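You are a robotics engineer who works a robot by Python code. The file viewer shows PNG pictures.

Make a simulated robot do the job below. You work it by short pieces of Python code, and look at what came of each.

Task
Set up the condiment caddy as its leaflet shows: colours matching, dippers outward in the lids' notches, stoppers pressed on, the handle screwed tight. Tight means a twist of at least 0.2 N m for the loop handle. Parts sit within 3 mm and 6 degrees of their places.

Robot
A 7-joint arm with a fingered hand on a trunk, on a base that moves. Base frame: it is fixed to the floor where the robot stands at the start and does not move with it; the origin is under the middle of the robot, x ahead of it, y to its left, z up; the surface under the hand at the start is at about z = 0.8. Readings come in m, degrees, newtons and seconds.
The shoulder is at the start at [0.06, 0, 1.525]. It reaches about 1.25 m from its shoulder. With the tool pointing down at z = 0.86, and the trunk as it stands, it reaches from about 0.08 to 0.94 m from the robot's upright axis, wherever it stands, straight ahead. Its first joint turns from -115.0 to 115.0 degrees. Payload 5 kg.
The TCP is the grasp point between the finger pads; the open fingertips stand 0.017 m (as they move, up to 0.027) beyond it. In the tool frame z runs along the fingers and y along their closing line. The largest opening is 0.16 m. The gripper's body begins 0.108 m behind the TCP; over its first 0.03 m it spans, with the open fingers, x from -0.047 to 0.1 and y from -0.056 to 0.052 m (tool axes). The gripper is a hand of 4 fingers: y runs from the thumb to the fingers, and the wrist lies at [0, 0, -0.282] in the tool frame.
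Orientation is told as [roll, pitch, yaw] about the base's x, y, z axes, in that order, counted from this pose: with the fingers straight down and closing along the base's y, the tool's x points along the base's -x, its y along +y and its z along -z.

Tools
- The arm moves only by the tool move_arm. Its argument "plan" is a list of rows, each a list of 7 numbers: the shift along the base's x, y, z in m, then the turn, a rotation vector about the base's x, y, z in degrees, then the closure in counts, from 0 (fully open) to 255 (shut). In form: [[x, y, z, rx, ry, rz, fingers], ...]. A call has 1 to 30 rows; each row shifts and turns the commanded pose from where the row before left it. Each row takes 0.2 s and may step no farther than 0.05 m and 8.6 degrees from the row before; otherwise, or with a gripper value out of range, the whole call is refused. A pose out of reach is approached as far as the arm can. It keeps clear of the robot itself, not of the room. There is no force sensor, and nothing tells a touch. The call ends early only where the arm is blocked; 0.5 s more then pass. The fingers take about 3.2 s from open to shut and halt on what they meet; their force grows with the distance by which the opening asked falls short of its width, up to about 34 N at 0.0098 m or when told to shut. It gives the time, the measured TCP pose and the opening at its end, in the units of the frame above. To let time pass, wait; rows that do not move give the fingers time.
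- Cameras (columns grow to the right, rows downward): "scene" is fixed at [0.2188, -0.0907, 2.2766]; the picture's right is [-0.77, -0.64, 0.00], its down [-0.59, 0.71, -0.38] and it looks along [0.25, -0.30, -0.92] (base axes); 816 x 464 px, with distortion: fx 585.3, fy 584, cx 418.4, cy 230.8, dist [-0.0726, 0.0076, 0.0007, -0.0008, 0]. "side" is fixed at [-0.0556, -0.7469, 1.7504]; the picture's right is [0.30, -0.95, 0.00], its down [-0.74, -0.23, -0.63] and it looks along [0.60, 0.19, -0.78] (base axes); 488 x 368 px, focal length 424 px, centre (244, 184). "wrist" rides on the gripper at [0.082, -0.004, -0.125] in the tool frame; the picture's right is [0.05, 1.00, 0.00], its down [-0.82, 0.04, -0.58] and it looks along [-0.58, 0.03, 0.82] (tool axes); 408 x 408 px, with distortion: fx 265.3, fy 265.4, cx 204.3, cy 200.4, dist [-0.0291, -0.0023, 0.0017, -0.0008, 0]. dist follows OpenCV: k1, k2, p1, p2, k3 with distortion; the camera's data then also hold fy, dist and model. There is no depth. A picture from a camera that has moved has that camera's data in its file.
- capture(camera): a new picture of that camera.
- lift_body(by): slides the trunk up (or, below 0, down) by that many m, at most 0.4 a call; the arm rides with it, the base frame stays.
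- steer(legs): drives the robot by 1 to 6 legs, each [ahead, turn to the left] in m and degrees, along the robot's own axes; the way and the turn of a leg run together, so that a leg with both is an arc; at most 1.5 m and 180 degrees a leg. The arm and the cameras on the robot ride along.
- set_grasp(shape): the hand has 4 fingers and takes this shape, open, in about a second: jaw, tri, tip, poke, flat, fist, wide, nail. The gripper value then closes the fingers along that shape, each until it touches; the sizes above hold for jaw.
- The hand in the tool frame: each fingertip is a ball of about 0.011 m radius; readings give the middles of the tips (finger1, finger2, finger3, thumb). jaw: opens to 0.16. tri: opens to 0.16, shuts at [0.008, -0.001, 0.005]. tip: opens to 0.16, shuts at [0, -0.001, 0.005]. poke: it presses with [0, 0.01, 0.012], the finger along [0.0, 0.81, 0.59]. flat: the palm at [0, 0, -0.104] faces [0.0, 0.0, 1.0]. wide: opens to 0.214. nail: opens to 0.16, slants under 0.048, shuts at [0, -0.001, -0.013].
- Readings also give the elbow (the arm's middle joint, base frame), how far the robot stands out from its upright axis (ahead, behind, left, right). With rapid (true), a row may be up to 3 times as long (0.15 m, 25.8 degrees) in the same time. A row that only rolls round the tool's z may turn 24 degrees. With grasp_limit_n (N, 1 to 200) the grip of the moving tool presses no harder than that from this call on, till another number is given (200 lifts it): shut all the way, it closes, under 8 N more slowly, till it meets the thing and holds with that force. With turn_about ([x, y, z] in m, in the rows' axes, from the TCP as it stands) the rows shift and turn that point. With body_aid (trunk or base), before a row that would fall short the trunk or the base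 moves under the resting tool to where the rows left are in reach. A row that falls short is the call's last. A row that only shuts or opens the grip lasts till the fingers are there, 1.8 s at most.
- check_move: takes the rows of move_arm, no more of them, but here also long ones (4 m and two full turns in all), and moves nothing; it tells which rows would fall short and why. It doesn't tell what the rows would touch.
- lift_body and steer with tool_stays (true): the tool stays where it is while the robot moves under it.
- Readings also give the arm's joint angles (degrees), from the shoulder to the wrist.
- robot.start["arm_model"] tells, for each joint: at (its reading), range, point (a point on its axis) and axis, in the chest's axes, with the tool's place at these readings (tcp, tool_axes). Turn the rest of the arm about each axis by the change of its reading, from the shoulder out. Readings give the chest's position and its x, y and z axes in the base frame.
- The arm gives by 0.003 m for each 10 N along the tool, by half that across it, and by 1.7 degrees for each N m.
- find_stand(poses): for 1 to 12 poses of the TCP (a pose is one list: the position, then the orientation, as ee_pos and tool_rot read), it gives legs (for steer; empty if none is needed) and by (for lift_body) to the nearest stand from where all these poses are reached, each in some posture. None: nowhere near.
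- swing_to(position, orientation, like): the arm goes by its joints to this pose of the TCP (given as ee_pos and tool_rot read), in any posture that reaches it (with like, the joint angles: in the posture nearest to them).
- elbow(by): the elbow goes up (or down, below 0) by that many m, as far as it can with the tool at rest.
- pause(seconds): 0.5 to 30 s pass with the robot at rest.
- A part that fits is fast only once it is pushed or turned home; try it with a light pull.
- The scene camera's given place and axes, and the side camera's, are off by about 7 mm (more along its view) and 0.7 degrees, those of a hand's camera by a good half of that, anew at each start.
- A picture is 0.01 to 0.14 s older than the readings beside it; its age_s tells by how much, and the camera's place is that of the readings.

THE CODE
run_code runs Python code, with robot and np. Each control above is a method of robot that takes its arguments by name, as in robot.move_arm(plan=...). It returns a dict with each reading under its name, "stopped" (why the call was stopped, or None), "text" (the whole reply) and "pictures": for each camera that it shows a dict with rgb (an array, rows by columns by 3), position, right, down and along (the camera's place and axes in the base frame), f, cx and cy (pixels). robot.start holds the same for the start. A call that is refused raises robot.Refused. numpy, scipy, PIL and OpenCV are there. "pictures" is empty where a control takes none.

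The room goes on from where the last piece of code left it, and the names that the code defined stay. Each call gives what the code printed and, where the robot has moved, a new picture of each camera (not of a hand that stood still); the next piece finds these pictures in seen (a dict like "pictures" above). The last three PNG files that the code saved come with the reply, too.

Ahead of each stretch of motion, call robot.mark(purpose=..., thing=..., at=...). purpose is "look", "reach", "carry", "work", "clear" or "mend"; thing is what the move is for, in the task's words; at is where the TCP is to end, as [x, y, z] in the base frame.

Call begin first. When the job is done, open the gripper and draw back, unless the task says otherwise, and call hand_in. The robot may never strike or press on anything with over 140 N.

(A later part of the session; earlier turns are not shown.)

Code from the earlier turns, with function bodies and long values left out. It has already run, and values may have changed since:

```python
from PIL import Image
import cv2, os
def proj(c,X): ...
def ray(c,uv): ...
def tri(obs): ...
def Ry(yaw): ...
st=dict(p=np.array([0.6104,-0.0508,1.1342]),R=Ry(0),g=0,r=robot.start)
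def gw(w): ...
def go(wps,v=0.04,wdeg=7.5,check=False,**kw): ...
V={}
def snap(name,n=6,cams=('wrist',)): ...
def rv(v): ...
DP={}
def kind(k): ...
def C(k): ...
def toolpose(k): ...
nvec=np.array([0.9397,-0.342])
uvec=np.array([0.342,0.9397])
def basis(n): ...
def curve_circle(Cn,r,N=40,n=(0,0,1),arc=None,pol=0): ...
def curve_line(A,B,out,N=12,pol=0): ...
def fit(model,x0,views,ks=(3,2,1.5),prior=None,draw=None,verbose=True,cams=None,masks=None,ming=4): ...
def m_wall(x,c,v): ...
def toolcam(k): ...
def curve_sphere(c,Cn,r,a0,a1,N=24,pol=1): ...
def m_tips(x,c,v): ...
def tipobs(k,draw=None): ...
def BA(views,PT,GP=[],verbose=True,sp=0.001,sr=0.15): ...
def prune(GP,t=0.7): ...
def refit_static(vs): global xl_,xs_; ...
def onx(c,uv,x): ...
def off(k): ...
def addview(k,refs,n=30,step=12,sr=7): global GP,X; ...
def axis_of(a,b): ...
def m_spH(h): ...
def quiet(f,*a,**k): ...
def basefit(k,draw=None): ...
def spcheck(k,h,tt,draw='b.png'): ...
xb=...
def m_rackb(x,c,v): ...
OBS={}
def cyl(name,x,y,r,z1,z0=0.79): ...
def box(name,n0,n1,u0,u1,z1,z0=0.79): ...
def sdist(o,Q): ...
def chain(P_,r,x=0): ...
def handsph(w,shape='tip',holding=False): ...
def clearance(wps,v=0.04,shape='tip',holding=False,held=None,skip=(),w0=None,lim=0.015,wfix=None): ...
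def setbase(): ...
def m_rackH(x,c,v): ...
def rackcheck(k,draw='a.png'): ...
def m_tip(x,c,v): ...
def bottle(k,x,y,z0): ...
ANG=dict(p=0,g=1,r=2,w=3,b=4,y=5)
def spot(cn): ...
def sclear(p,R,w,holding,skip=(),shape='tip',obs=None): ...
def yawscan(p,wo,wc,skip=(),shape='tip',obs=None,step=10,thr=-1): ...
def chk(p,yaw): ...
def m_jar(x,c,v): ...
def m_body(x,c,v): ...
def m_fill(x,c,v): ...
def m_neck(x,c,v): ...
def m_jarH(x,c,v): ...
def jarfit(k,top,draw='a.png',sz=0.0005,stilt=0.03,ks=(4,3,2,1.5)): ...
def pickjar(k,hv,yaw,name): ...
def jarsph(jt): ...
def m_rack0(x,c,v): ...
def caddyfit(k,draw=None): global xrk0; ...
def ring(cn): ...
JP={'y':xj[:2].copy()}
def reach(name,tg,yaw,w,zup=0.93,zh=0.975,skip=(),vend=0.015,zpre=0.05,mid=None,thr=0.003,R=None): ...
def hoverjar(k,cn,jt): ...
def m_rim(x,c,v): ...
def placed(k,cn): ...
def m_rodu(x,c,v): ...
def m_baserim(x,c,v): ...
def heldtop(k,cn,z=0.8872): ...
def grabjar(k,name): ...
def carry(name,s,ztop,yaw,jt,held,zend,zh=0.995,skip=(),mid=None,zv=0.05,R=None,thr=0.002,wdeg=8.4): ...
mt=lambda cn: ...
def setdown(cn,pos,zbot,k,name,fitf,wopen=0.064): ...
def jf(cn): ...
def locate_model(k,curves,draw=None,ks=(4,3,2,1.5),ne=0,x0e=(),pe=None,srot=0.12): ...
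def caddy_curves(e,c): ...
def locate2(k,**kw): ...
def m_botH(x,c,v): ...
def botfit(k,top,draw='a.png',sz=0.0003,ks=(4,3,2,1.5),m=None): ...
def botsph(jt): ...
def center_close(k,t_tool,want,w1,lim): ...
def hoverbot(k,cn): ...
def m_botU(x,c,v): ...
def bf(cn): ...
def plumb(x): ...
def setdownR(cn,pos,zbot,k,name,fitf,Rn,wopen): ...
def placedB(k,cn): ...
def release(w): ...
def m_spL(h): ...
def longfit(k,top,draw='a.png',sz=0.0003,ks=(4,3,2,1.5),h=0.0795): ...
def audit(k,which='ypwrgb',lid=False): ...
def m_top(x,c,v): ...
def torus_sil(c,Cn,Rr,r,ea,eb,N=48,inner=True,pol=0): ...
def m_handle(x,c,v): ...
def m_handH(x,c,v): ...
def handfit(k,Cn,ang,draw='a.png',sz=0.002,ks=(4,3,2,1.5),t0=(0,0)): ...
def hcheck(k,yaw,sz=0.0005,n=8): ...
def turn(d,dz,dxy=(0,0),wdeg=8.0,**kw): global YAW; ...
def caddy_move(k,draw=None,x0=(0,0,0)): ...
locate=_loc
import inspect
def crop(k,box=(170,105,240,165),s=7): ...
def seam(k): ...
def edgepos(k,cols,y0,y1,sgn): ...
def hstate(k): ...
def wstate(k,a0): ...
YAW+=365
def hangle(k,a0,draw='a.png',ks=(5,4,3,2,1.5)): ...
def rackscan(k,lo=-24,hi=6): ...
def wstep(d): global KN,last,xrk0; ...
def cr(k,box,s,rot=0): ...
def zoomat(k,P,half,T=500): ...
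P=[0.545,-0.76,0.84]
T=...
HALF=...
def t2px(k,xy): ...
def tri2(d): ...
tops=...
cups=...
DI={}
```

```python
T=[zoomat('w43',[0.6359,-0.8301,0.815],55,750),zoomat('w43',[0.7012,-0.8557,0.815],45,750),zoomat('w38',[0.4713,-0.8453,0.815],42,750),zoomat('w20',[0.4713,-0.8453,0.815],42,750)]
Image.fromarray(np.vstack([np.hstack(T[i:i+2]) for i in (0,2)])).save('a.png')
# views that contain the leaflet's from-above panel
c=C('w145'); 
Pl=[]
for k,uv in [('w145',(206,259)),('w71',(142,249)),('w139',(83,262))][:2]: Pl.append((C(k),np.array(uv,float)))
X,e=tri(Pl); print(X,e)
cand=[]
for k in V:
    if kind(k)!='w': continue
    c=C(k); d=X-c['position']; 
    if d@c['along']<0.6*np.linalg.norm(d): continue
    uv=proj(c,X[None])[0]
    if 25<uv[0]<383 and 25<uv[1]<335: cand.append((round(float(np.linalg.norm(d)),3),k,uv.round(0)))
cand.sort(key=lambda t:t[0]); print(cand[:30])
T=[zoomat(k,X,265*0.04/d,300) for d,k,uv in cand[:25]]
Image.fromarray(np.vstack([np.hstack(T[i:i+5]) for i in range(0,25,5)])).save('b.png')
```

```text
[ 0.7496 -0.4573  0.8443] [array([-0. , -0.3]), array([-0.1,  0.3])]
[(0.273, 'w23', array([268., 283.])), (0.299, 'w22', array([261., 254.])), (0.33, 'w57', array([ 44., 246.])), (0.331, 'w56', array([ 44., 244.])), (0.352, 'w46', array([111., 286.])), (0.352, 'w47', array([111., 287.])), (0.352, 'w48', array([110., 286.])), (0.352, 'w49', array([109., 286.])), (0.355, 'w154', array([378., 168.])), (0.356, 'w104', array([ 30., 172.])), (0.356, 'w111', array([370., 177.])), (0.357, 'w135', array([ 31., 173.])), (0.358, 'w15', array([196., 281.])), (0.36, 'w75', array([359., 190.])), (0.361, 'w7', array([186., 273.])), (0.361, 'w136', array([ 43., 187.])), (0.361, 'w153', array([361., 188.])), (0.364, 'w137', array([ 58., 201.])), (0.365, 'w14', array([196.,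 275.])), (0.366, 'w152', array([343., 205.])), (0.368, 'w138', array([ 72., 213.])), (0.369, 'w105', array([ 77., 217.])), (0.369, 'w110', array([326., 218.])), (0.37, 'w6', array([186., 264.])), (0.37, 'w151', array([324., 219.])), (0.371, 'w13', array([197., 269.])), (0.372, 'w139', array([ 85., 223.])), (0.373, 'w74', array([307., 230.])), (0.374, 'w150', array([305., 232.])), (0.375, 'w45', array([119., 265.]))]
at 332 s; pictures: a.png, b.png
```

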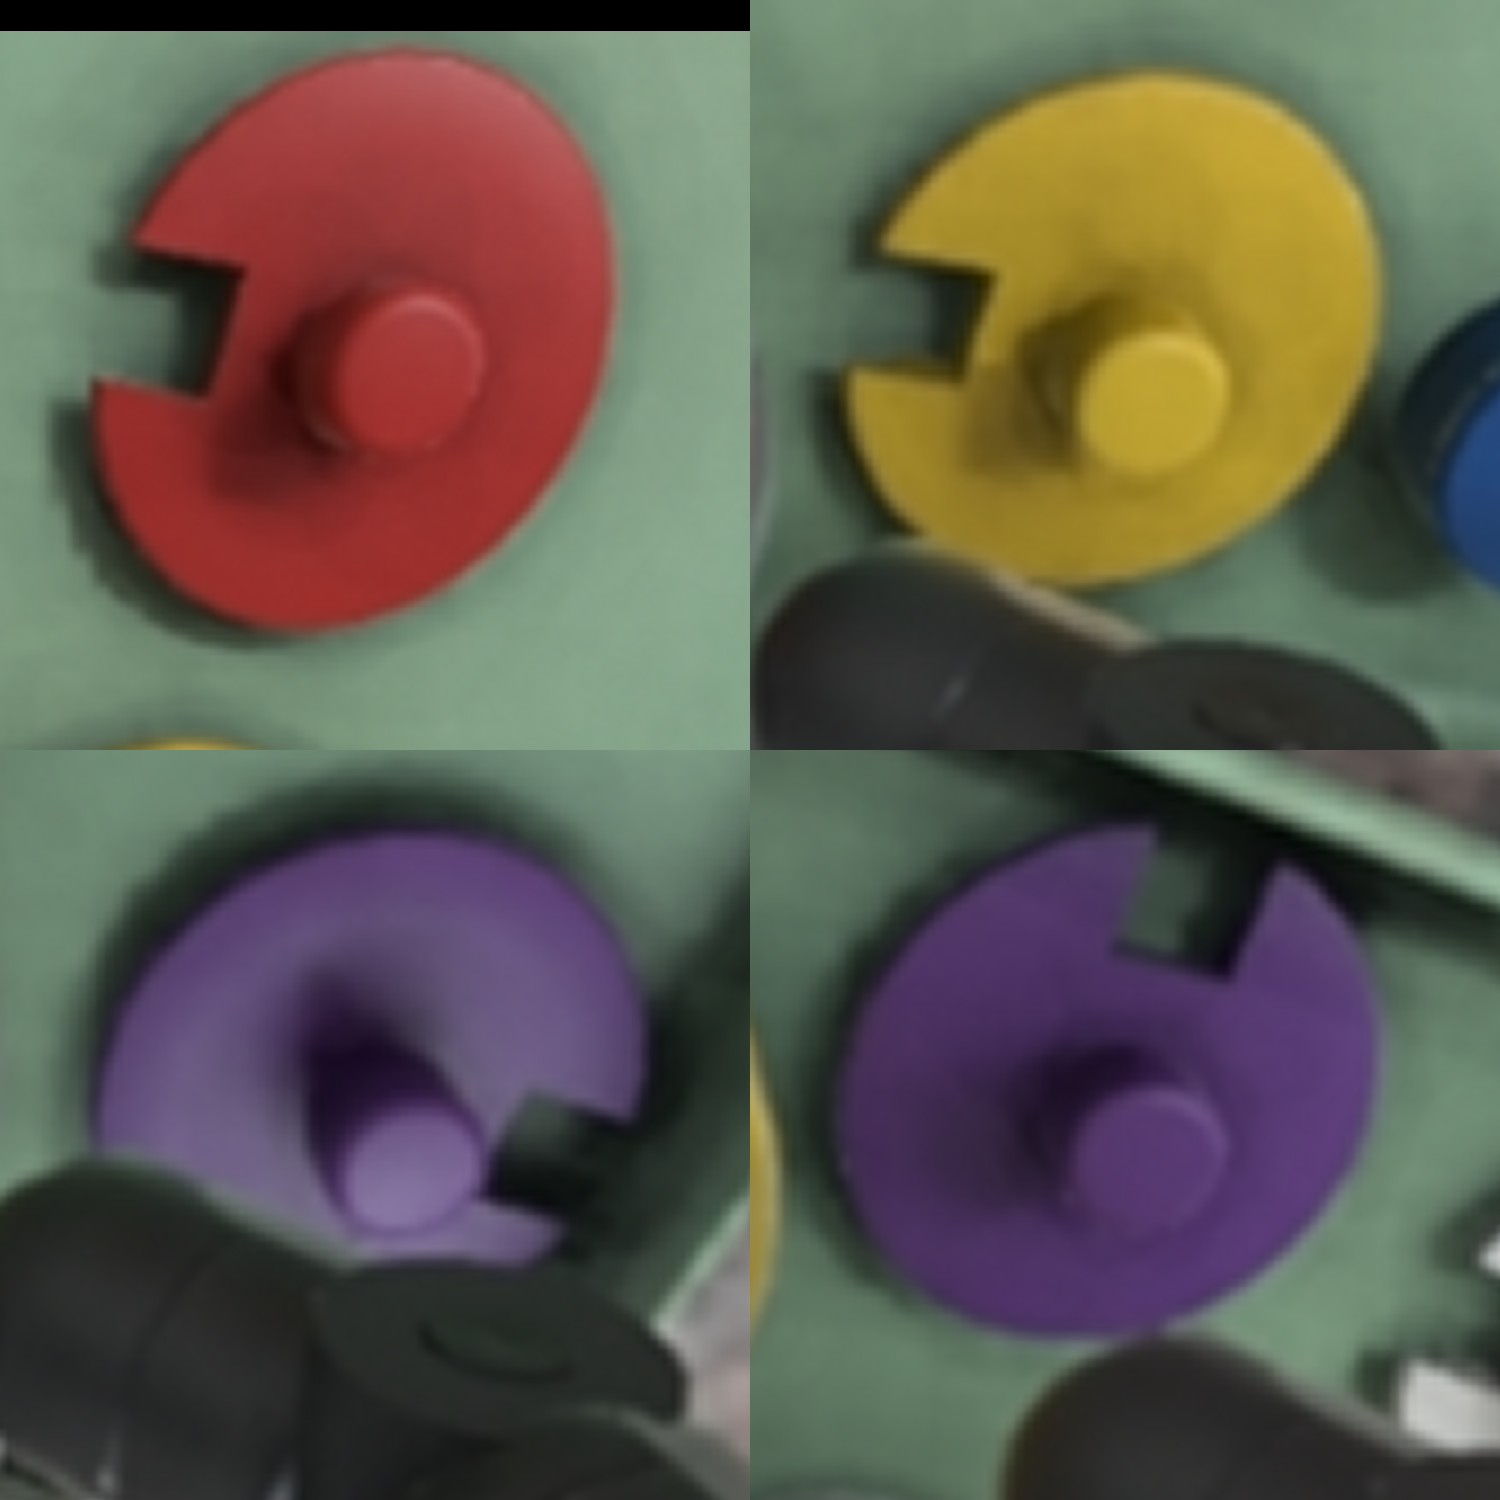

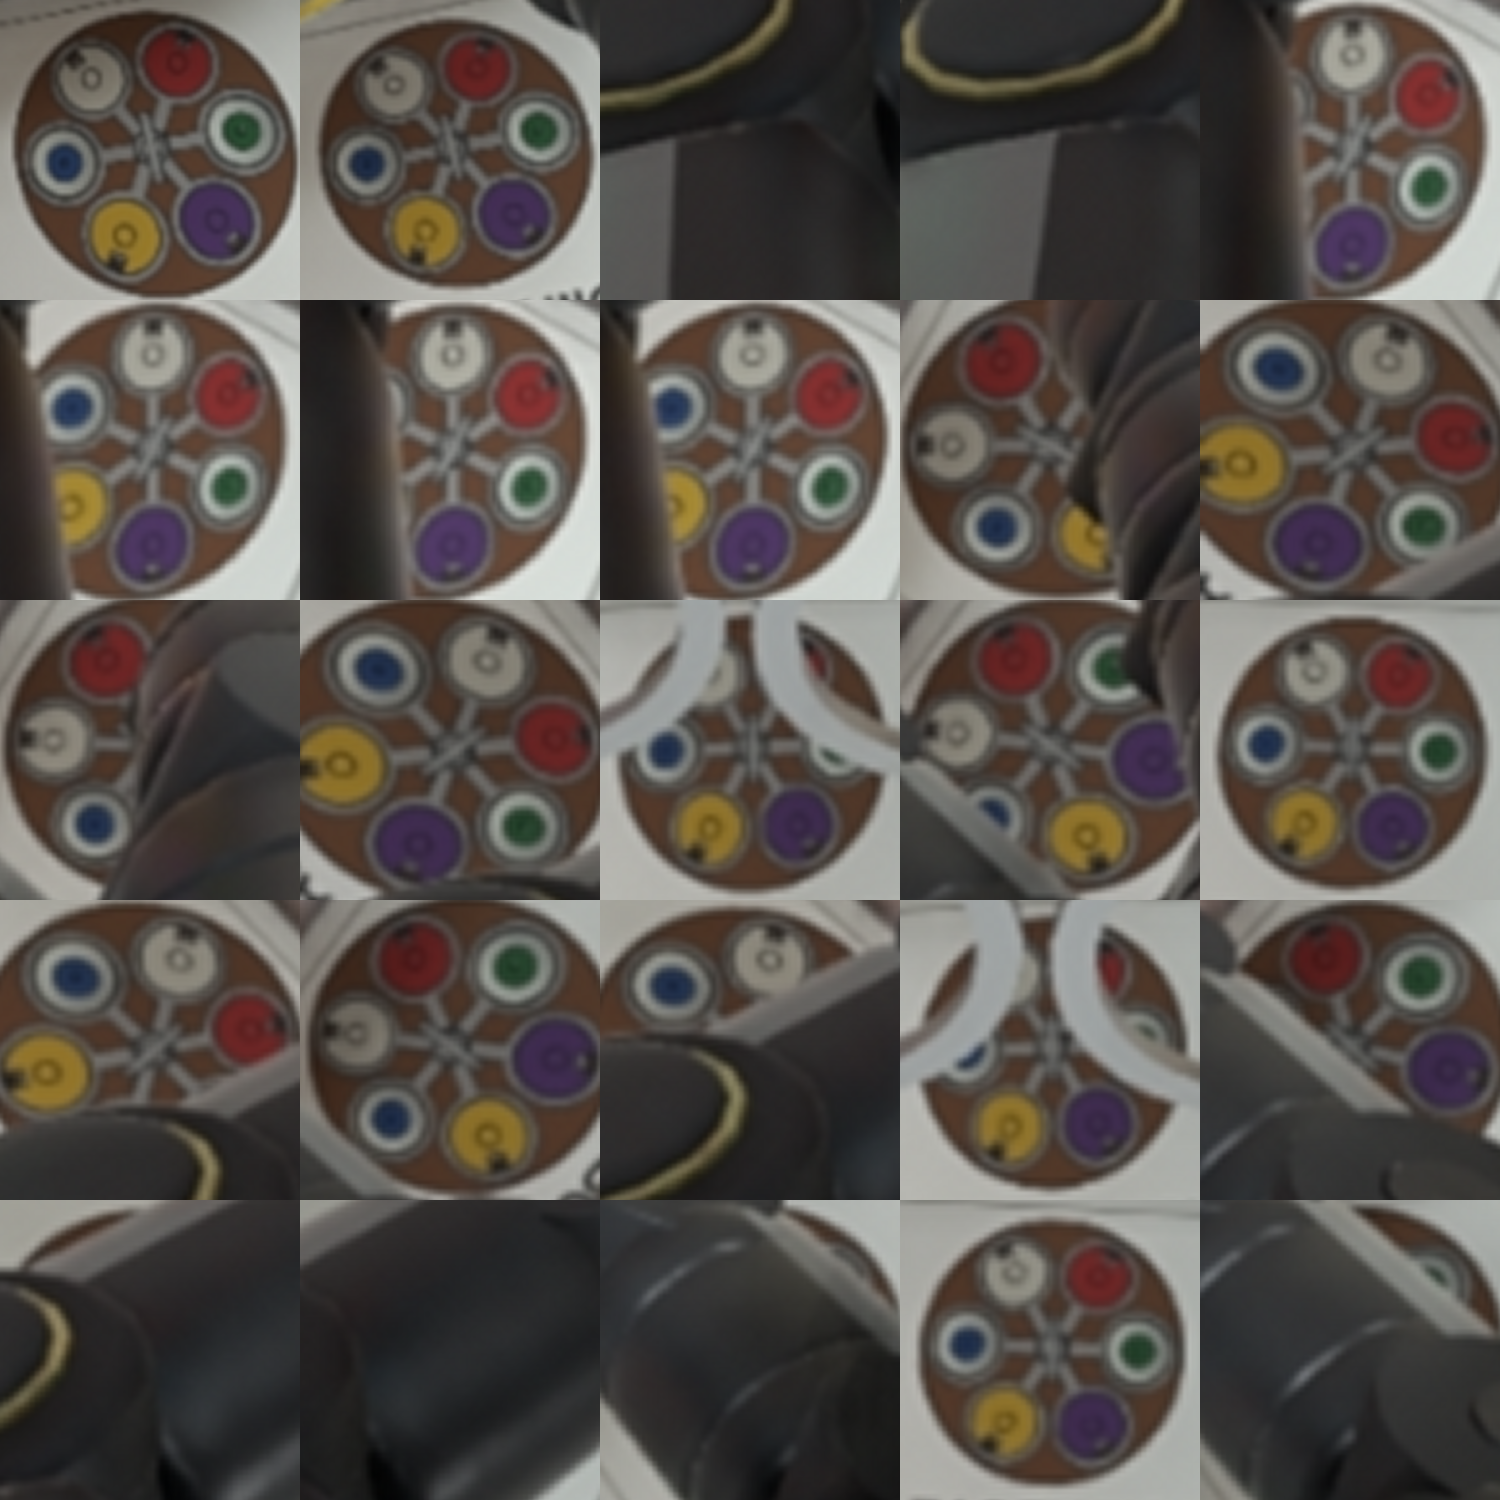

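```python
def m_lid(x,c,v,dims=None,tilt=(0,0),knob=True):
    # x: cx,cy,z(top of disc),ang ; dims: R,notch r,notch half width,knob r,knob h
    Rr,rn,hw,rk,hk=dims if dims is not None else LD
    n=axis_of(*tilt); a_,b_,_=basis(n); Cn=np.array(x[:3]); e=a_*np.cos(x[3])+b_*np.sin(x[3]); t=np.cross(n,e); a=np.degrees(x[3]); g=np.degrees(np.arcsin(hw/Rr))+5
    ro=np.sqrt(Rr*Rr-hw*hw)
    L=[curve_circle(Cn,Rr,44,n=n,arc=(a+g,a+360-g))]
    L+=[curve_line(Cn+e*(rn+0.0015)+s*t*hw,Cn+e*(ro-0.0015)+s*t*hw,-s*t,7) for s in (1,-1)]
    L+=[curve_line(Cn+e*rn+t*(hw-0.0015),Cn+e*rn-t*(hw-0.0015),e,7)]
    if knob: L+=[curve_circle(Cn+n*hk,rk,18,n=n)]
    return L
LD=np.array([0.0275,0.015,0.006,0.0075,0.015])
print(basis(axis_of(0,0)))
x=fit(lambda x,c,v:m_lid(x[:4],c,v,x[4:]),[0.4713,-0.8453,0.811,np.radians(160),*LD],['w20','w18','w38','w34'],ks=(5,4,3,2,1.5),ming=2,draw='a.png')
print(np.degrees(x[3]))
```

```text
(array([1., 0., 0.]), array([0., 1., 0.]), array([0., 0., 1.]))
x [ 0.4706 -0.8456  0.8101  2.8536  0.0276  0.0147  0.0063  0.0071  0.0165] sd(mm) [0.04 0.05 0.07 3.18 0.03 0.11 0.05 0.07 0.14] n 310 mad px 0.21
163.50203183610114
at 332 s; pictures: a.png
```

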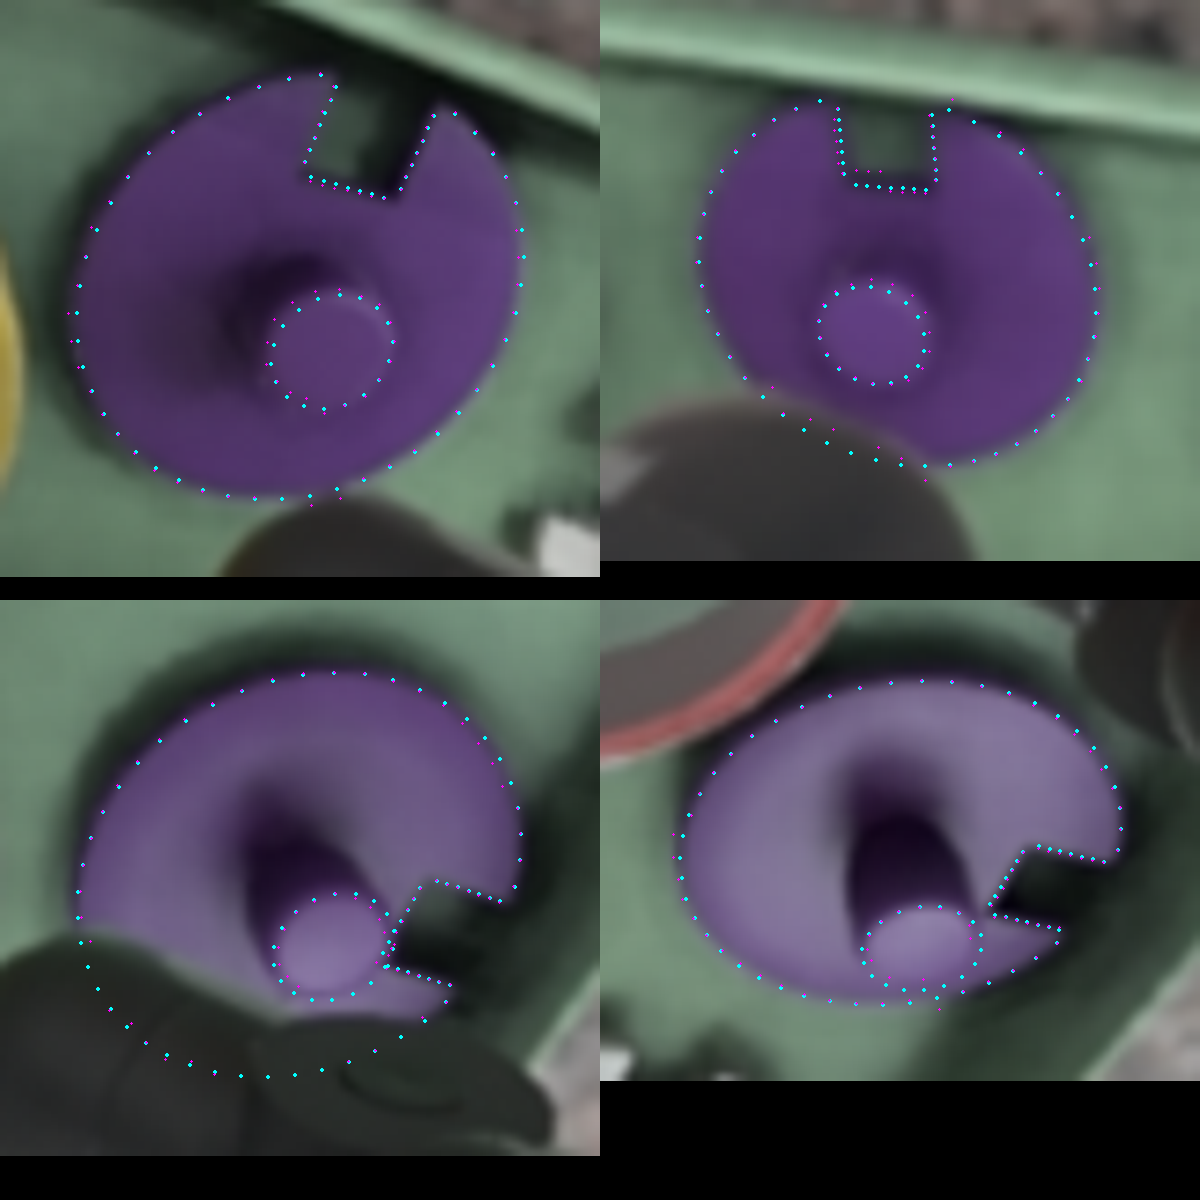

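```python
LD=np.array([0.0276,0.0147,0.0063,0.0072,0.0165]); LID={'p':x[:4].copy()}
for cn,x0,vs in [('r',[0.6359,-0.8301,0.81,np.radians(-110)],['w18','w38','w111','w152']),('y',[0.7012,-0.8557,0.81,np.radians(-110)],['w18','w38','w20','w111']),('w',[0.5053,-0.7809,0.81,np.radians(-110)],['w18','w38','w34','w155'])]:
    best=None
    for a in (-125,-110,-95):
        x=quiet(fit,lambda x,c,v:m_lid(x,c,v),[*x0[:3],np.radians(a)],vs,ks=(5,4,3,2,1.5),ming=2)
        print(cn,a,x[:3].round(4),np.degrees(x[3]).round(1))
    LID[cn]=quiet(fit,lambda x,c,v:m_lid(x,c,v),x0,vs,ks=(5,4,3,2,1.5),ming=2,draw='l%s.png'%cn)
Image.fromarray(np.hstack([np.array(Image.open('l%s.png'%cn).resize((600,600))) for cn in 'ryw'])).save('a.png')
# leaflet stack
def panel(k,cen,half=0.043,N=430):
    c=C(k); up=np.r_[nvec[:2]*(0.99-0.836),1.05-0.7992]; up/=np.linalg.norm(up); rt=-np.r_[uvec[:2],0]
    s=np.linspace(-half,half,N); G=cen+s[None,:,None]*rt+s[::-1][:,None,None]*up
    uv=proj(c,G.reshape(-1,3)).reshape(N,N,2).astype(np.float32)-0.5
    return cv2.remap(V[k]['rgbf'].astype(np.float32),uv[...,0],uv[...,1],cv2.INTER_LANCZOS4)
ref=panel('w23',X); acc=ref.copy(); n=1
for k in ['w22','w7','w6','w145','w71','w72','w107','w144','w143']:
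    im=panel(k,X); W=np.eye(3,dtype=np.float32)
    try:
        _,W=cv2.findTransformECC(ref.mean(2),im.mean(2),W,cv2.MOTION_HOMOGRAPHY,(3,100,1e-6),None,9)
        im=cv2.warpPerspective(im,W,(430,430),flags=cv2.INTER_CUBIC+cv2.WARP_INVERSE_MAP); print(k,round(_,3))
        if k=='w22': acc+=im*ref.mean()/im.mean(); n+=1
    except Exception as e: print(k,'fail')
S_=acc/n; S_=S_+1.5*(S_-cv2.GaussianBlur(S_,(0,0),5))
Image.fromarray(np.clip(S_*1.4,0,255).astype(np.uint8)).resize((1290,1290),Image.BICUBIC).save('b.png')
```

```text
r -125 [ 0.6364 -0.8306  0.809 ] -110.6
r -110 [ 0.6365 -0.8306  0.809 ] -110.6
r -95 [ 0.6366 -0.8307  0.8087] -85.6
y -125 [ 0.7013 -0.8557  0.8098] -108.2
y -110 [ 0.7013 -0.8557  0.8098] -108.2
y -95 [ 0.7013 -0.8557  0.8098] -108.2
w -125 [ 0.5054 -0.7803  0.8095] -116.4
w -110 [ 0.5055 -0.7804  0.8098] -111.0
w -95 [ 0.5055 -0.7804  0.8098] -111.0
w22 0.909
w7 0.871
w6 0.871
w145 0.926
w71 0.868
w72 0.911
w107 0.904
w144 0.918
w143 0.908
at 332 s; pictures: lw.png, a.png, b.png
```

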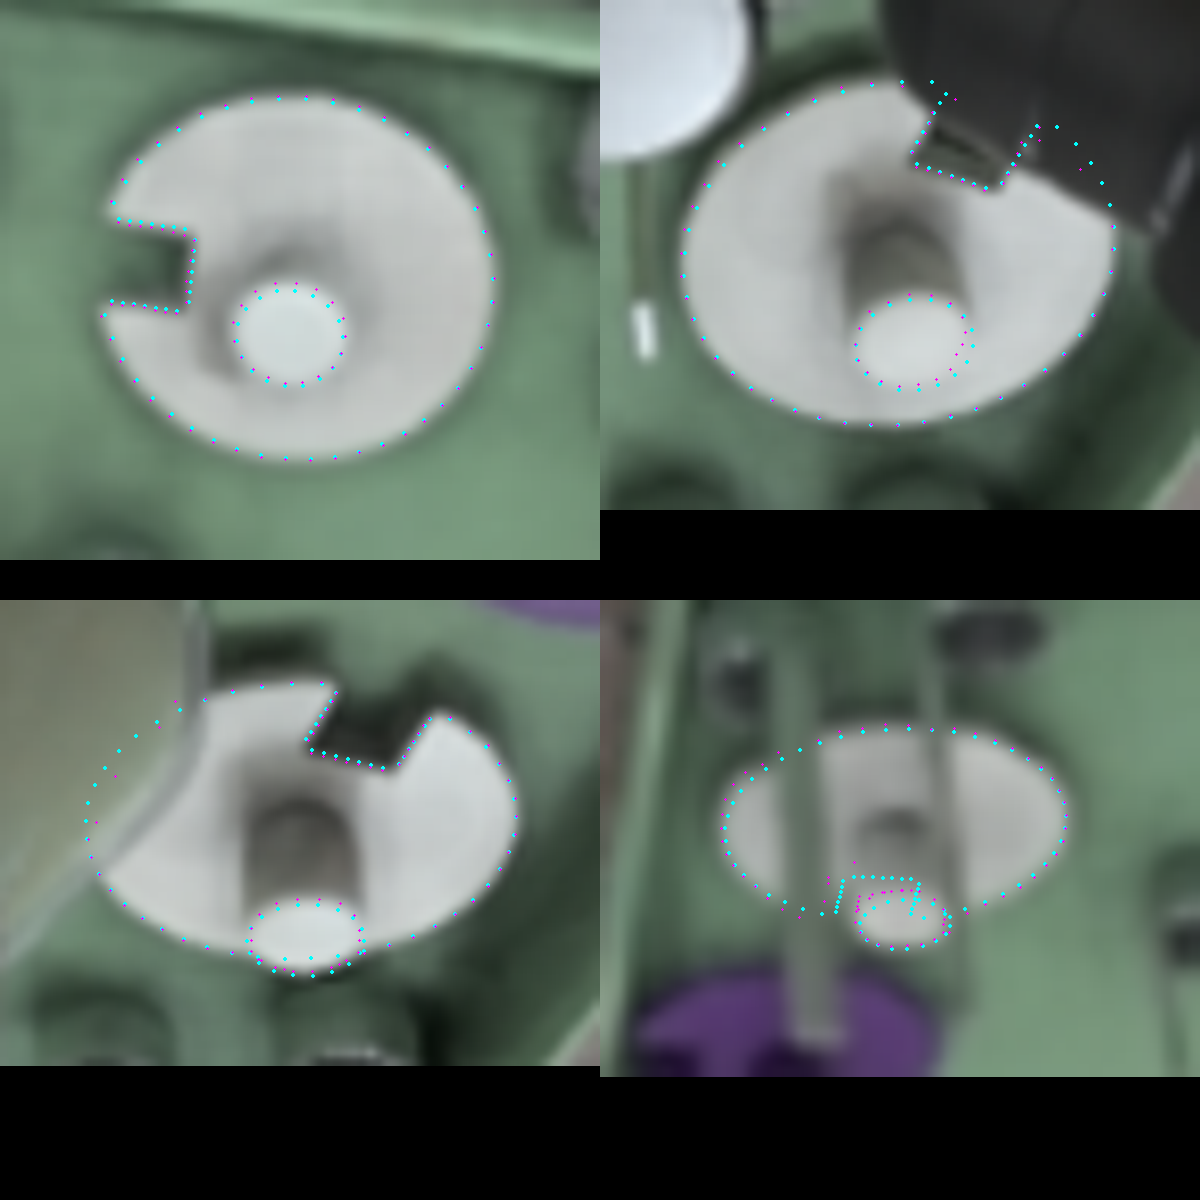

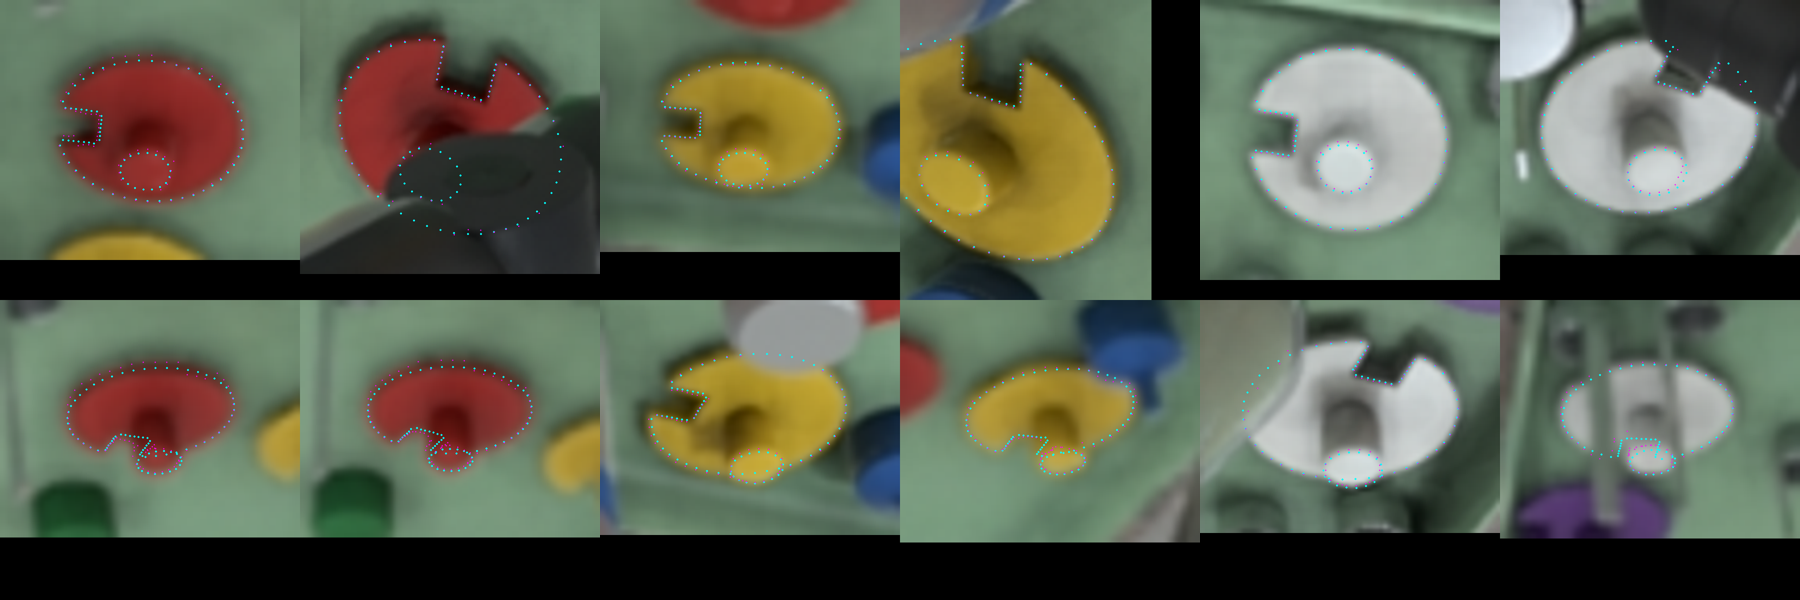

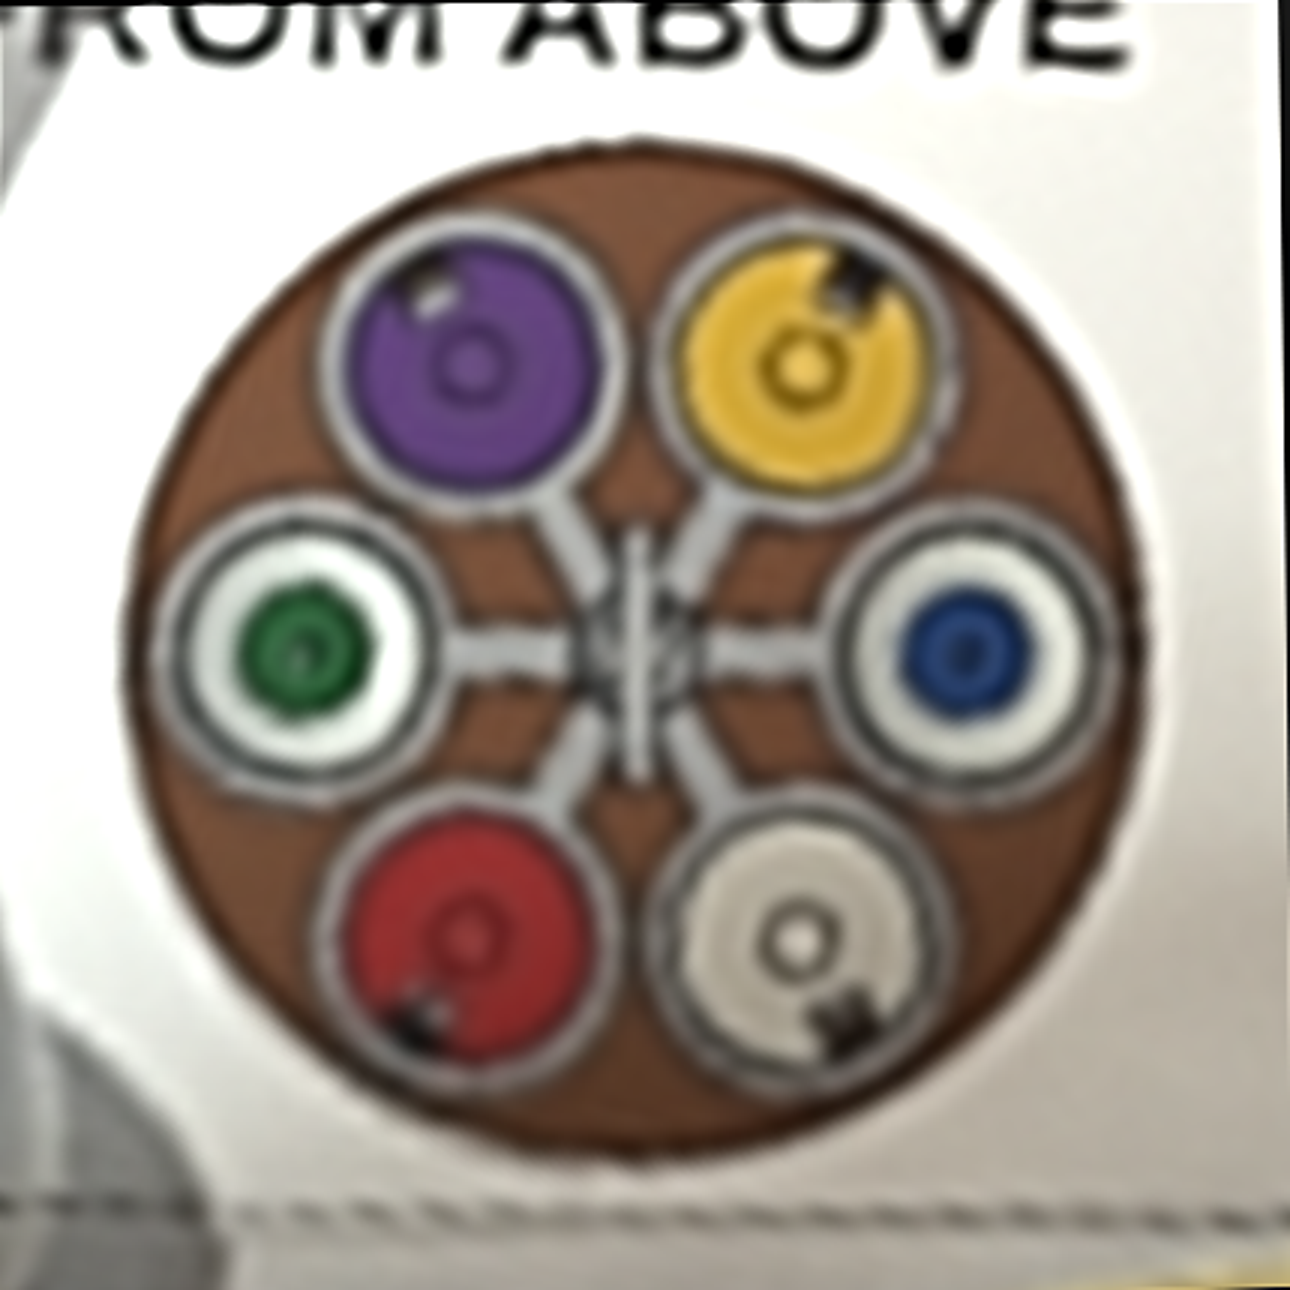

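```python
print({k:(v if k in ('long','rod','d0','ly','lyk','sb','bg','bg2','bg3','jy') else '') for k,v in OBS.items()})
print(handsph(0.0,'tip',False).round(4))
```

```text
{'leaflet': '', 'wall': '', 'table': '', 'trayR': '', 'trayL': '', 'trayF': '', 'trayB': '', 'trayfloor': '', 'long': ('cyl', np.float64(0.5646), np.float64(-0.3664), 0.014, 0.79, 0.9294), 'rod': ('cyl', np.float64(0.5648647182698607), np.float64(-0.36672922451320505), 0.0045, 0.79, 0.943), 'base': '', 'short': '', 'gF': '', 'gB': '', 'gL': '', 'gR': '', 'gfloor': '', 'jy': ('cyl', np.float64(0.6045237777080583), np.float64(-0.4271745991682713), 0.027, 0.79, 0.888), 'jr': '', 'jp': '', 'jw': '', 'bb': '', 'bb2': '', 'bb3': '', 'bg': ('cyl', np.float64(0.5973476370968559), np.float64(-0.2997210739467393), 0.0268, 0.79, 0.8834), 'bg2': ('cyl', np.float64(0.5973476370968559), np.float64(-0.2997210739467393), 0.02, 0.79, 0.8954), 'bg3': ('cyl', np.float64(0.5973476370968559), np.float64(-0.2997210739467393), 0.011, 0.79, 0.9204), 'ly': ('cyl', np.float64(0.7012031866148621), np.float64(-0.8556762991121224), 0.028, 0.79, 0.813), 'lyk': ('cyl', np.float64(0.7012031866148621), np.float64(-0.8556762991121224), 0.008, 0.79, 0.827), 'lr': '', 'lrk': '', 'lw': '', 'lwk': '', 'lp': '', 'lpk': '', 'sb': ('cyl', 0.722, -0.81, 0.015, 0.79, 0.83), 'sg': '', 'd0': ('cyl', 0.6, -0.755, 0.016, 0.79, 0.885), 'd1': '', 'd2': '', 'd3': '', 'soup': '', 'garlic': '', 'rack': ''}
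[[ 0.      0.0101  0.006   0.0102]
 [ 0.      0.0141  0.0024  0.0109]
 [ 0.      0.0181 -0.0012  0.0115]
 [ 0.      0.022  -0.0048  0.0122]
 [ 0.      0.026  -0.0084  0.0128]
 [ 0.      0.03   -0.012   0.0135]
 [ 0.      0.03   -0.012   0.0135]
 [ 0.      0.0336 -0.0208  0.014 ]
 [ 0.      0.0372 -0.0296  0.0145]
 [ 0.      0.0408 -0.0384  0.015 ]
 [ 0.      0.0444 -0.0472  0.0155]
 [ 0.      0.048  -0.056   0.016 ]
 [ 0.      0.048  -0.056   0.016 ]
 [ 0.      0.0464 -0.0668  0.016 ]
 [ 0.      0.0448 -0.0776  0.016 ]
 [ 0.      0.0432 -0.0884  0.016 ]
 [ 0.      0.0416 -0.0992  0.016 ]
 [ 0.      0.04   -0.11    0.016 ]
 [ 0.     -0.0123  0.004   0.0125]
 [ 0.     -0.0146 -0.0014  0.0134]
 [ 0.     -0.017  -0.0068  0.0143]
 [ 0.     -0.0193 -0.0122  0.0152]
 [ 0.     -0.0217 -0.0176  0.0161]
 [ 0.     -0.024  -0.023   0.017 ]
 [ 0.     -0.024  -0.023   0.017 ]
 [ 0.     -0.0292 -0.0296  0.0176]
 [ 0.     -0.0344 -0.0362  0.0182]
 [ 0.     -0.0396 -0.0428  0.0188]
 [ 0.     -0.0448 -0.0494  0.0194]
 [ 0.     -0.05   -0.056   0.02  ]
 [ 0.     -0.05   -0.056   0.02  ]
 [ 0.     -0.047  -0.0678  0.02  ]
 [ 0.     -0.044  -0.0796  0.02  ]
 [ 0.     -0.041  -0.0914  0.02  ]
 [ 0.     -0.038  -0.1032  0.02  ]
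 [ 0.     -0.035  -0.115   0.02  ]
 [ 0.03    0.125  -0.015   0.0102]
 [ 0.03    0.121  -0.019   0.0109]
 [ 0.03    0.117  -0.023   0.0115]
 [ 0.03    0.113  -0.027   0.0122]
 [ 0.03    0.109  -0.031   0.0128]
 [ 0.03    0.105  -0.035   0.0135]
 [ 0.03    0.105  -0.035   0.0135]
 [ 0.03    0.1    -0.0414  0.014 ]
 [ 0.03    0.095  -0.0478  0.0145]
 [ 0.03    0.09   -0.0542  0.015 ]
 [ 0.03    0.085  -0.0606  0.0155]
 [ 0.03    0.08   -0.067   0.016 ]
 [ 0.03    0.08   -0.067   0.016 ]
 [ 0.03    0.072  -0.0756  0.016 ]
 [ 0.03    0.064  -0.0842  0.016 ]
 [ 0.03    0.056  -0.0928  0.016 ]
 [ 0.03    0.048  -0.1014  0.016 ]
 [ 0.03    0.04   -0.11    0.016 ]
 [-0.03    0.125  -0.015   0.0102]
 [-0.03    0.121  -0.019   0.0109]
 [-0.03    0.117  -0.023   0.0115]
 [-0.03    0.113  -0.027   0.0122]
 [-0.03    0.109  -0.031   0.0128]
 [-0.03    0.105  -0.035   0.0135]
 [-0.03    0.105  -0.035   0.0135]
 [-0.03    0.1    -0.0414  0.014 ]
 [-0.03    0.095  -0.0478  0.0145]
 [-0.03    0.09   -0.0542  0.015 ]
 [-0.03    0.085  -0.0606  0.0155]
 [-0.03    0.08   -0.067   0.016 ]
 [-0.03    0.08   -0.067   0.016 ]
 [-0.03    0.072  -0.0756  0.016 ]
 [-0.03    0.064  -0.0842  0.016 ]
 [-0.03    0.056  -0.0928  0.016 ]
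 [-0.03    0.048  -0.1014  0.016 ]
 [-0.03    0.04   -0.11    0.016 ]
 [-0.025  -0.032  -0.129   0.025 ]
 [-0.025  -0.032  -0.15    0.025 ]
 [-0.025   0.     -0.129   0.025 ]
 [-0.025   0.     -0.15    0.025 ]
 [-0.025   0.032  -0.129   0.025 ]
 [-0.025   0.032  -0.15    0.025 ]
 [ 0.     -0.032  -0.129   0.025 ]
 [ 0.     -0.032  -0.15    0.025 ]
 [ 0.      0.     -0.129   0.025 ]
 [ 0.      0.     -0.15    0.025 ]
 [ 0.      0.032  -0.129   0.025 ]
 [ 0.      0.032  -0.15    0.025 ]
 [ 0.025  -0.032  -0.129   0.025 ]
 [ 0.025  -0.032  -0.15    0.025 ]
 [ 0.025   0.     -0.129   0.025 ]
 [ 0.025   0.     -0.15    0.025 ]
 [ 0.025   0.032  -0.129   0.025 ]
 [ 0.025   0.032  -0.15    0.025 ]
 [ 0.082  -0.004  -0.125   0.02  ]
 [ 0.06    0.     -0.135   0.012 ]
 [ 0.      0.     -0.19    0.045 ]
 [ 0.      0.     -0.22    0.045 ]
 [ 0.      0.     -0.26    0.06  ]
 [ 0.      0.     -0.29    0.06  ]
 [ 0.      0.     -0.33    0.06  ]]
at 332 s; pictures: none, as the robot has not moved
```

```python
if '_sdist0' not in globals(): _sdist0=sdist
def sdist(o,Q):
    if o[0]=='pts': return np.linalg.norm(Q[:,None]-o[1][None],axis=2).min(1)-o[2]
    return _sdist0(o,Q)
def setloop(ang):
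    th=np.linspace(0,2*np.pi,48,endpoint=False); e=np.array([np.cos(np.radians(ang)),np.sin(np.radians(ang)),0])
    OBS['loop']=('pts',np.array([0.5647,-0.3660,0.9735])+0.0257*(np.outer(np.cos(th),e)+np.outer(np.sin(th),[0,0,1])),0.0038)
setloop(107); cyl('nut',0.5647,-0.366,0.0135,0.946); OBS.pop('rod',None)
def setdip(name,top,ang):
    t=np.array([-np.sin(np.radians(ang)),np.cos(np.radians(ang)),0]); zs=np.linspace(0,0.07,24)
    OBS[name]=('pts',np.array([np.array(top)+t*s-[0,0,z+0.001] for z in zs for s in (-0.0025,0,0.0025)]),0.0012)
    c=np.array(top[:2])-0.0105*np.array([np.cos(np.radians(ang)),np.sin(np.radians(ang))]); cyl(name+'c',c[0],c[1],0.0105,top[2]-0.06)
for k in ['d0','d1','d2','d3']: OBS.pop(k,None)
DA={'A':153.6,'B':157.5,'C':56.8,'D':189.8}
for n in 'ABCD': setdip('d'+n,DI[n][0],DA[n])
def Rl(yaw,lean): # lean about the closing line, wrist toward the camera's side
    R=Ry(yaw); return R@rv([0,-np.radians(lean),0])
print(Rl(0,20).round(2))
def rad(cn): a=xb[4]+ANG[cn]*np.pi/3; return np.array([np.cos(a),np.sin(a)]),np.degrees(a)
for lean in (0,10,20,25,30):
    s=''
    for cn in 'prwy':
        e,a=rad(cn); R=Rl(a-90,lean); p=np.r_[JP[cn]+0.0202*e,0.919]-R@[0,0,0.005]
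        s+=' %s'%cn+str([(round(c[0]*1000,1),c[1]) for c in (sclear(p,R,0.0,'both'),sclear(p,R,0.014,'both'))])
    print(lean,s)
    s=''; sk=[]
    for n in 'CBAD':
        sk+=['d'+n,'d'+n+'c']; R=Rl(DA[n]-90,lean); p=DI[n][0]-[0,0,0.008]-R@[0,0,0.005]
        s+=' %s'%n+str([(round(c[0]*1000,1),c[1]) for c in (sclear(p,R,0.0,'both',sk),sclear(p,R,0.018,False,sk))])
    print('   ',s)
```

```text
[[-0.94  0.    0.34]
 [ 0.    1.    0.  ]
 [-0.34  0.   -0.94]]
0  p[(np.float64(19.5), 'jp'), (np.float64(18.2), 'loop')] r[(np.float64(-4.4), 'loop'), (np.float64(-7.4), 'loop')] w[(np.float64(19.5), 'jw'), (np.float64(17.0), 'loop')] y[(np.float64(-3.5), 'loop'), (np.float64(-6.5), 'loop')]
     C[(np.float64(5.3), 'dB'), (np.float64(7.3), 'dB')] B[(np.float64(29.9), 'dA'), (np.float64(25.5), 'dA')] A[(np.float64(34.7), 'gL'), (np.float64(40.3), 'gL')] D[(np.float64(34.1), 'gF'), (np.float64(44.3), 'lwk')]
10  p[(np.float64(19.5), 'jp'), (np.float64(19.5), 'jp')] r[(np.float64(1.5), 'loop'), (np.float64(-0.7), 'loop')] w[(np.float64(19.5), 'jw'), (np.float64(19.5), 'jw')] y[(np.float64(2.3), 'loop'), (np.float64(0.0), 'loop')]
     C[(np.float64(5.7), 'dB'), (np.float64(7.2), 'dB')] B[(np.float64(29.9), 'dA'), (np.float64(25.5), 'dA')] A[(np.float64(30.2), 'gF'), (np.float64(40.2), 'gL')] D[(np.float64(29.5), 'lpk'), (np.float64(44.2), 'lwk')]
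20  p[(np.float64(19.4), 'jp'), (np.float64(19.4), 'jp')] r[(np.float64(9.5), 'loop'), (np.float64(7.9), 'loop')] w[(np.float64(19.4), 'jw'), (np.float64(19.4), 'jw')] y[(np.float64(10.2), 'loop'), (np.float64(8.4), 'loop')]
     C[(np.float64(5.6), 'dB'), (np.float64(7.0), 'dB')] B[(np.float64(30.1), 'dA'), (np.float64(25.7), 'dA')] A[(np.float64(25.2), 'gF'), (np.float64(40.2), 'gL')] D[(np.float64(24.7), 'lpk'), (np.float64(42.6), 'gF')]
25  p[(np.float64(19.4), 'jp'), (np.float64(19.4), 'jp')] r[(np.float64(13.7), 'loop'), (np.float64(12.3), 'loop')] w[(np.float64(19.4), 'jw'), (np.float64(19.4), 'jw')] y[(np.float64(14.3), 'loop'), (np.float64(12.8), 'loop')]
     C[(np.float64(5.5), 'dB'), (np.float64(6.9), 'dB')] B[(np.float64(30.2), 'dA'), (np.float64(25.9), 'dA')] A[(np.float64(22.9), 'gF'), (np.float64(40.2), 'gL')] D[(np.float64(22.4), 'lpk'), (np.float64(39.5), 'gF')]
30  p[(np.float64(19.4), 'jp'), (np.float64(19.4), 'jp')] r[(np.float64(18.0), 'loop'), (np.float64(16.5), 'loop')] w[(np.float64(19.4), 'jw'), (np.float64(19.4), 'jw')] y[(np.float64(18.5), 'loop'), (np.float64(17.1), 'loop')]
     C[(np.float64(5.4), 'dB'), (np.float64(6.9), 'dB')] B[(np.float64(30.4), 'dA'), (np.float64(26.1), 'dA')] A[(np.float64(20.7), 'gF'), (np.float64(38.6), 'gF')] D[(np.float64(20.1), 'lpk'), (np.float64(36.4), 'gF')]
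at 332 s; pictures: none, as the robot has not moved
```

```python
robot.mark(purpose='clear',thing='loop handle',at=[0.5638,-0.3666,0.9768])
YAW+=16; go([(st['p'],Ry(YAW),gw(0.05))],wdeg=8.4)
snap('w160',n=8); locate('w160'); hangle('w160',-37); xrk0=caddyfit('w160'); print(np.degrees(xrk0[2]-xb[4])); print(basefit('w160'),xb)
audit(['w160'],'prgy')
```

```text
t 333.4 stop None pos [0.5647, -0.3655, 0.9802] rot [-0.1, 0.1, -126.5] w 0.0492 | cmd [ 0.5638 -0.3666  0.9768] [   0.     0.  -126.5]
  tips [[0.0304, 0.1148, -0.0066], [0.0002, 0.0362, 0.0075], [-0.0301, 0.1144, -0.0058], [-0.0003, -0.0376, 0.0046]] J [-72.6, 53.1, -45.5, 114.9, 61.8, 40.5, -3.8] elb [0.299, -0.193, 1.6008]
w160 n 160 mad mm 0.05 d [-0.8  0.4 -0.1] [-0.06  0.06 -0.12] sd [0.12 0.08 0.11] | true-cmd [0.2 1.6 2.5] [ 0.11 -0.03  0.  ]
w160 rel -35.83 abs 17.67 gap -2.33 h [-0.0006  0.0013  0.0062]
x [ 0.5648 -0.3653  0.0213] sd(mm) [0.05 0.05 0.66] n 145 mad px 0.26
-1.2737649565914462
x [ 0.5647 -0.3668  0.8174  0.0729  0.0327  0.0302] sd(mm) [0.08 0.09 0.01 0.07 1.12 0.06] n 92 mad px 0.51
[ 0.5647 -0.3668  0.8174  0.0729  0.0327  0.0302] [ 0.5648 -0.3663  0.8174  0.073   0.0435  0.0295]
p to spot [-1.1  0.9] to ring [-1.1  1.6] was [0.2 1.9]
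r to spot [0.6 0.2] to ring [-0.8 -1.5] was [-0.1 -0.8]
g to spot [0.1 0.6] to ring [-1.3  0.5] was [-1.2  1.8]
y to spot [0.3 0.9] to ring [1.7 0.7] was [0.5 0.7]
at 333 s; pictures: scene, wrist, side, a.png
```

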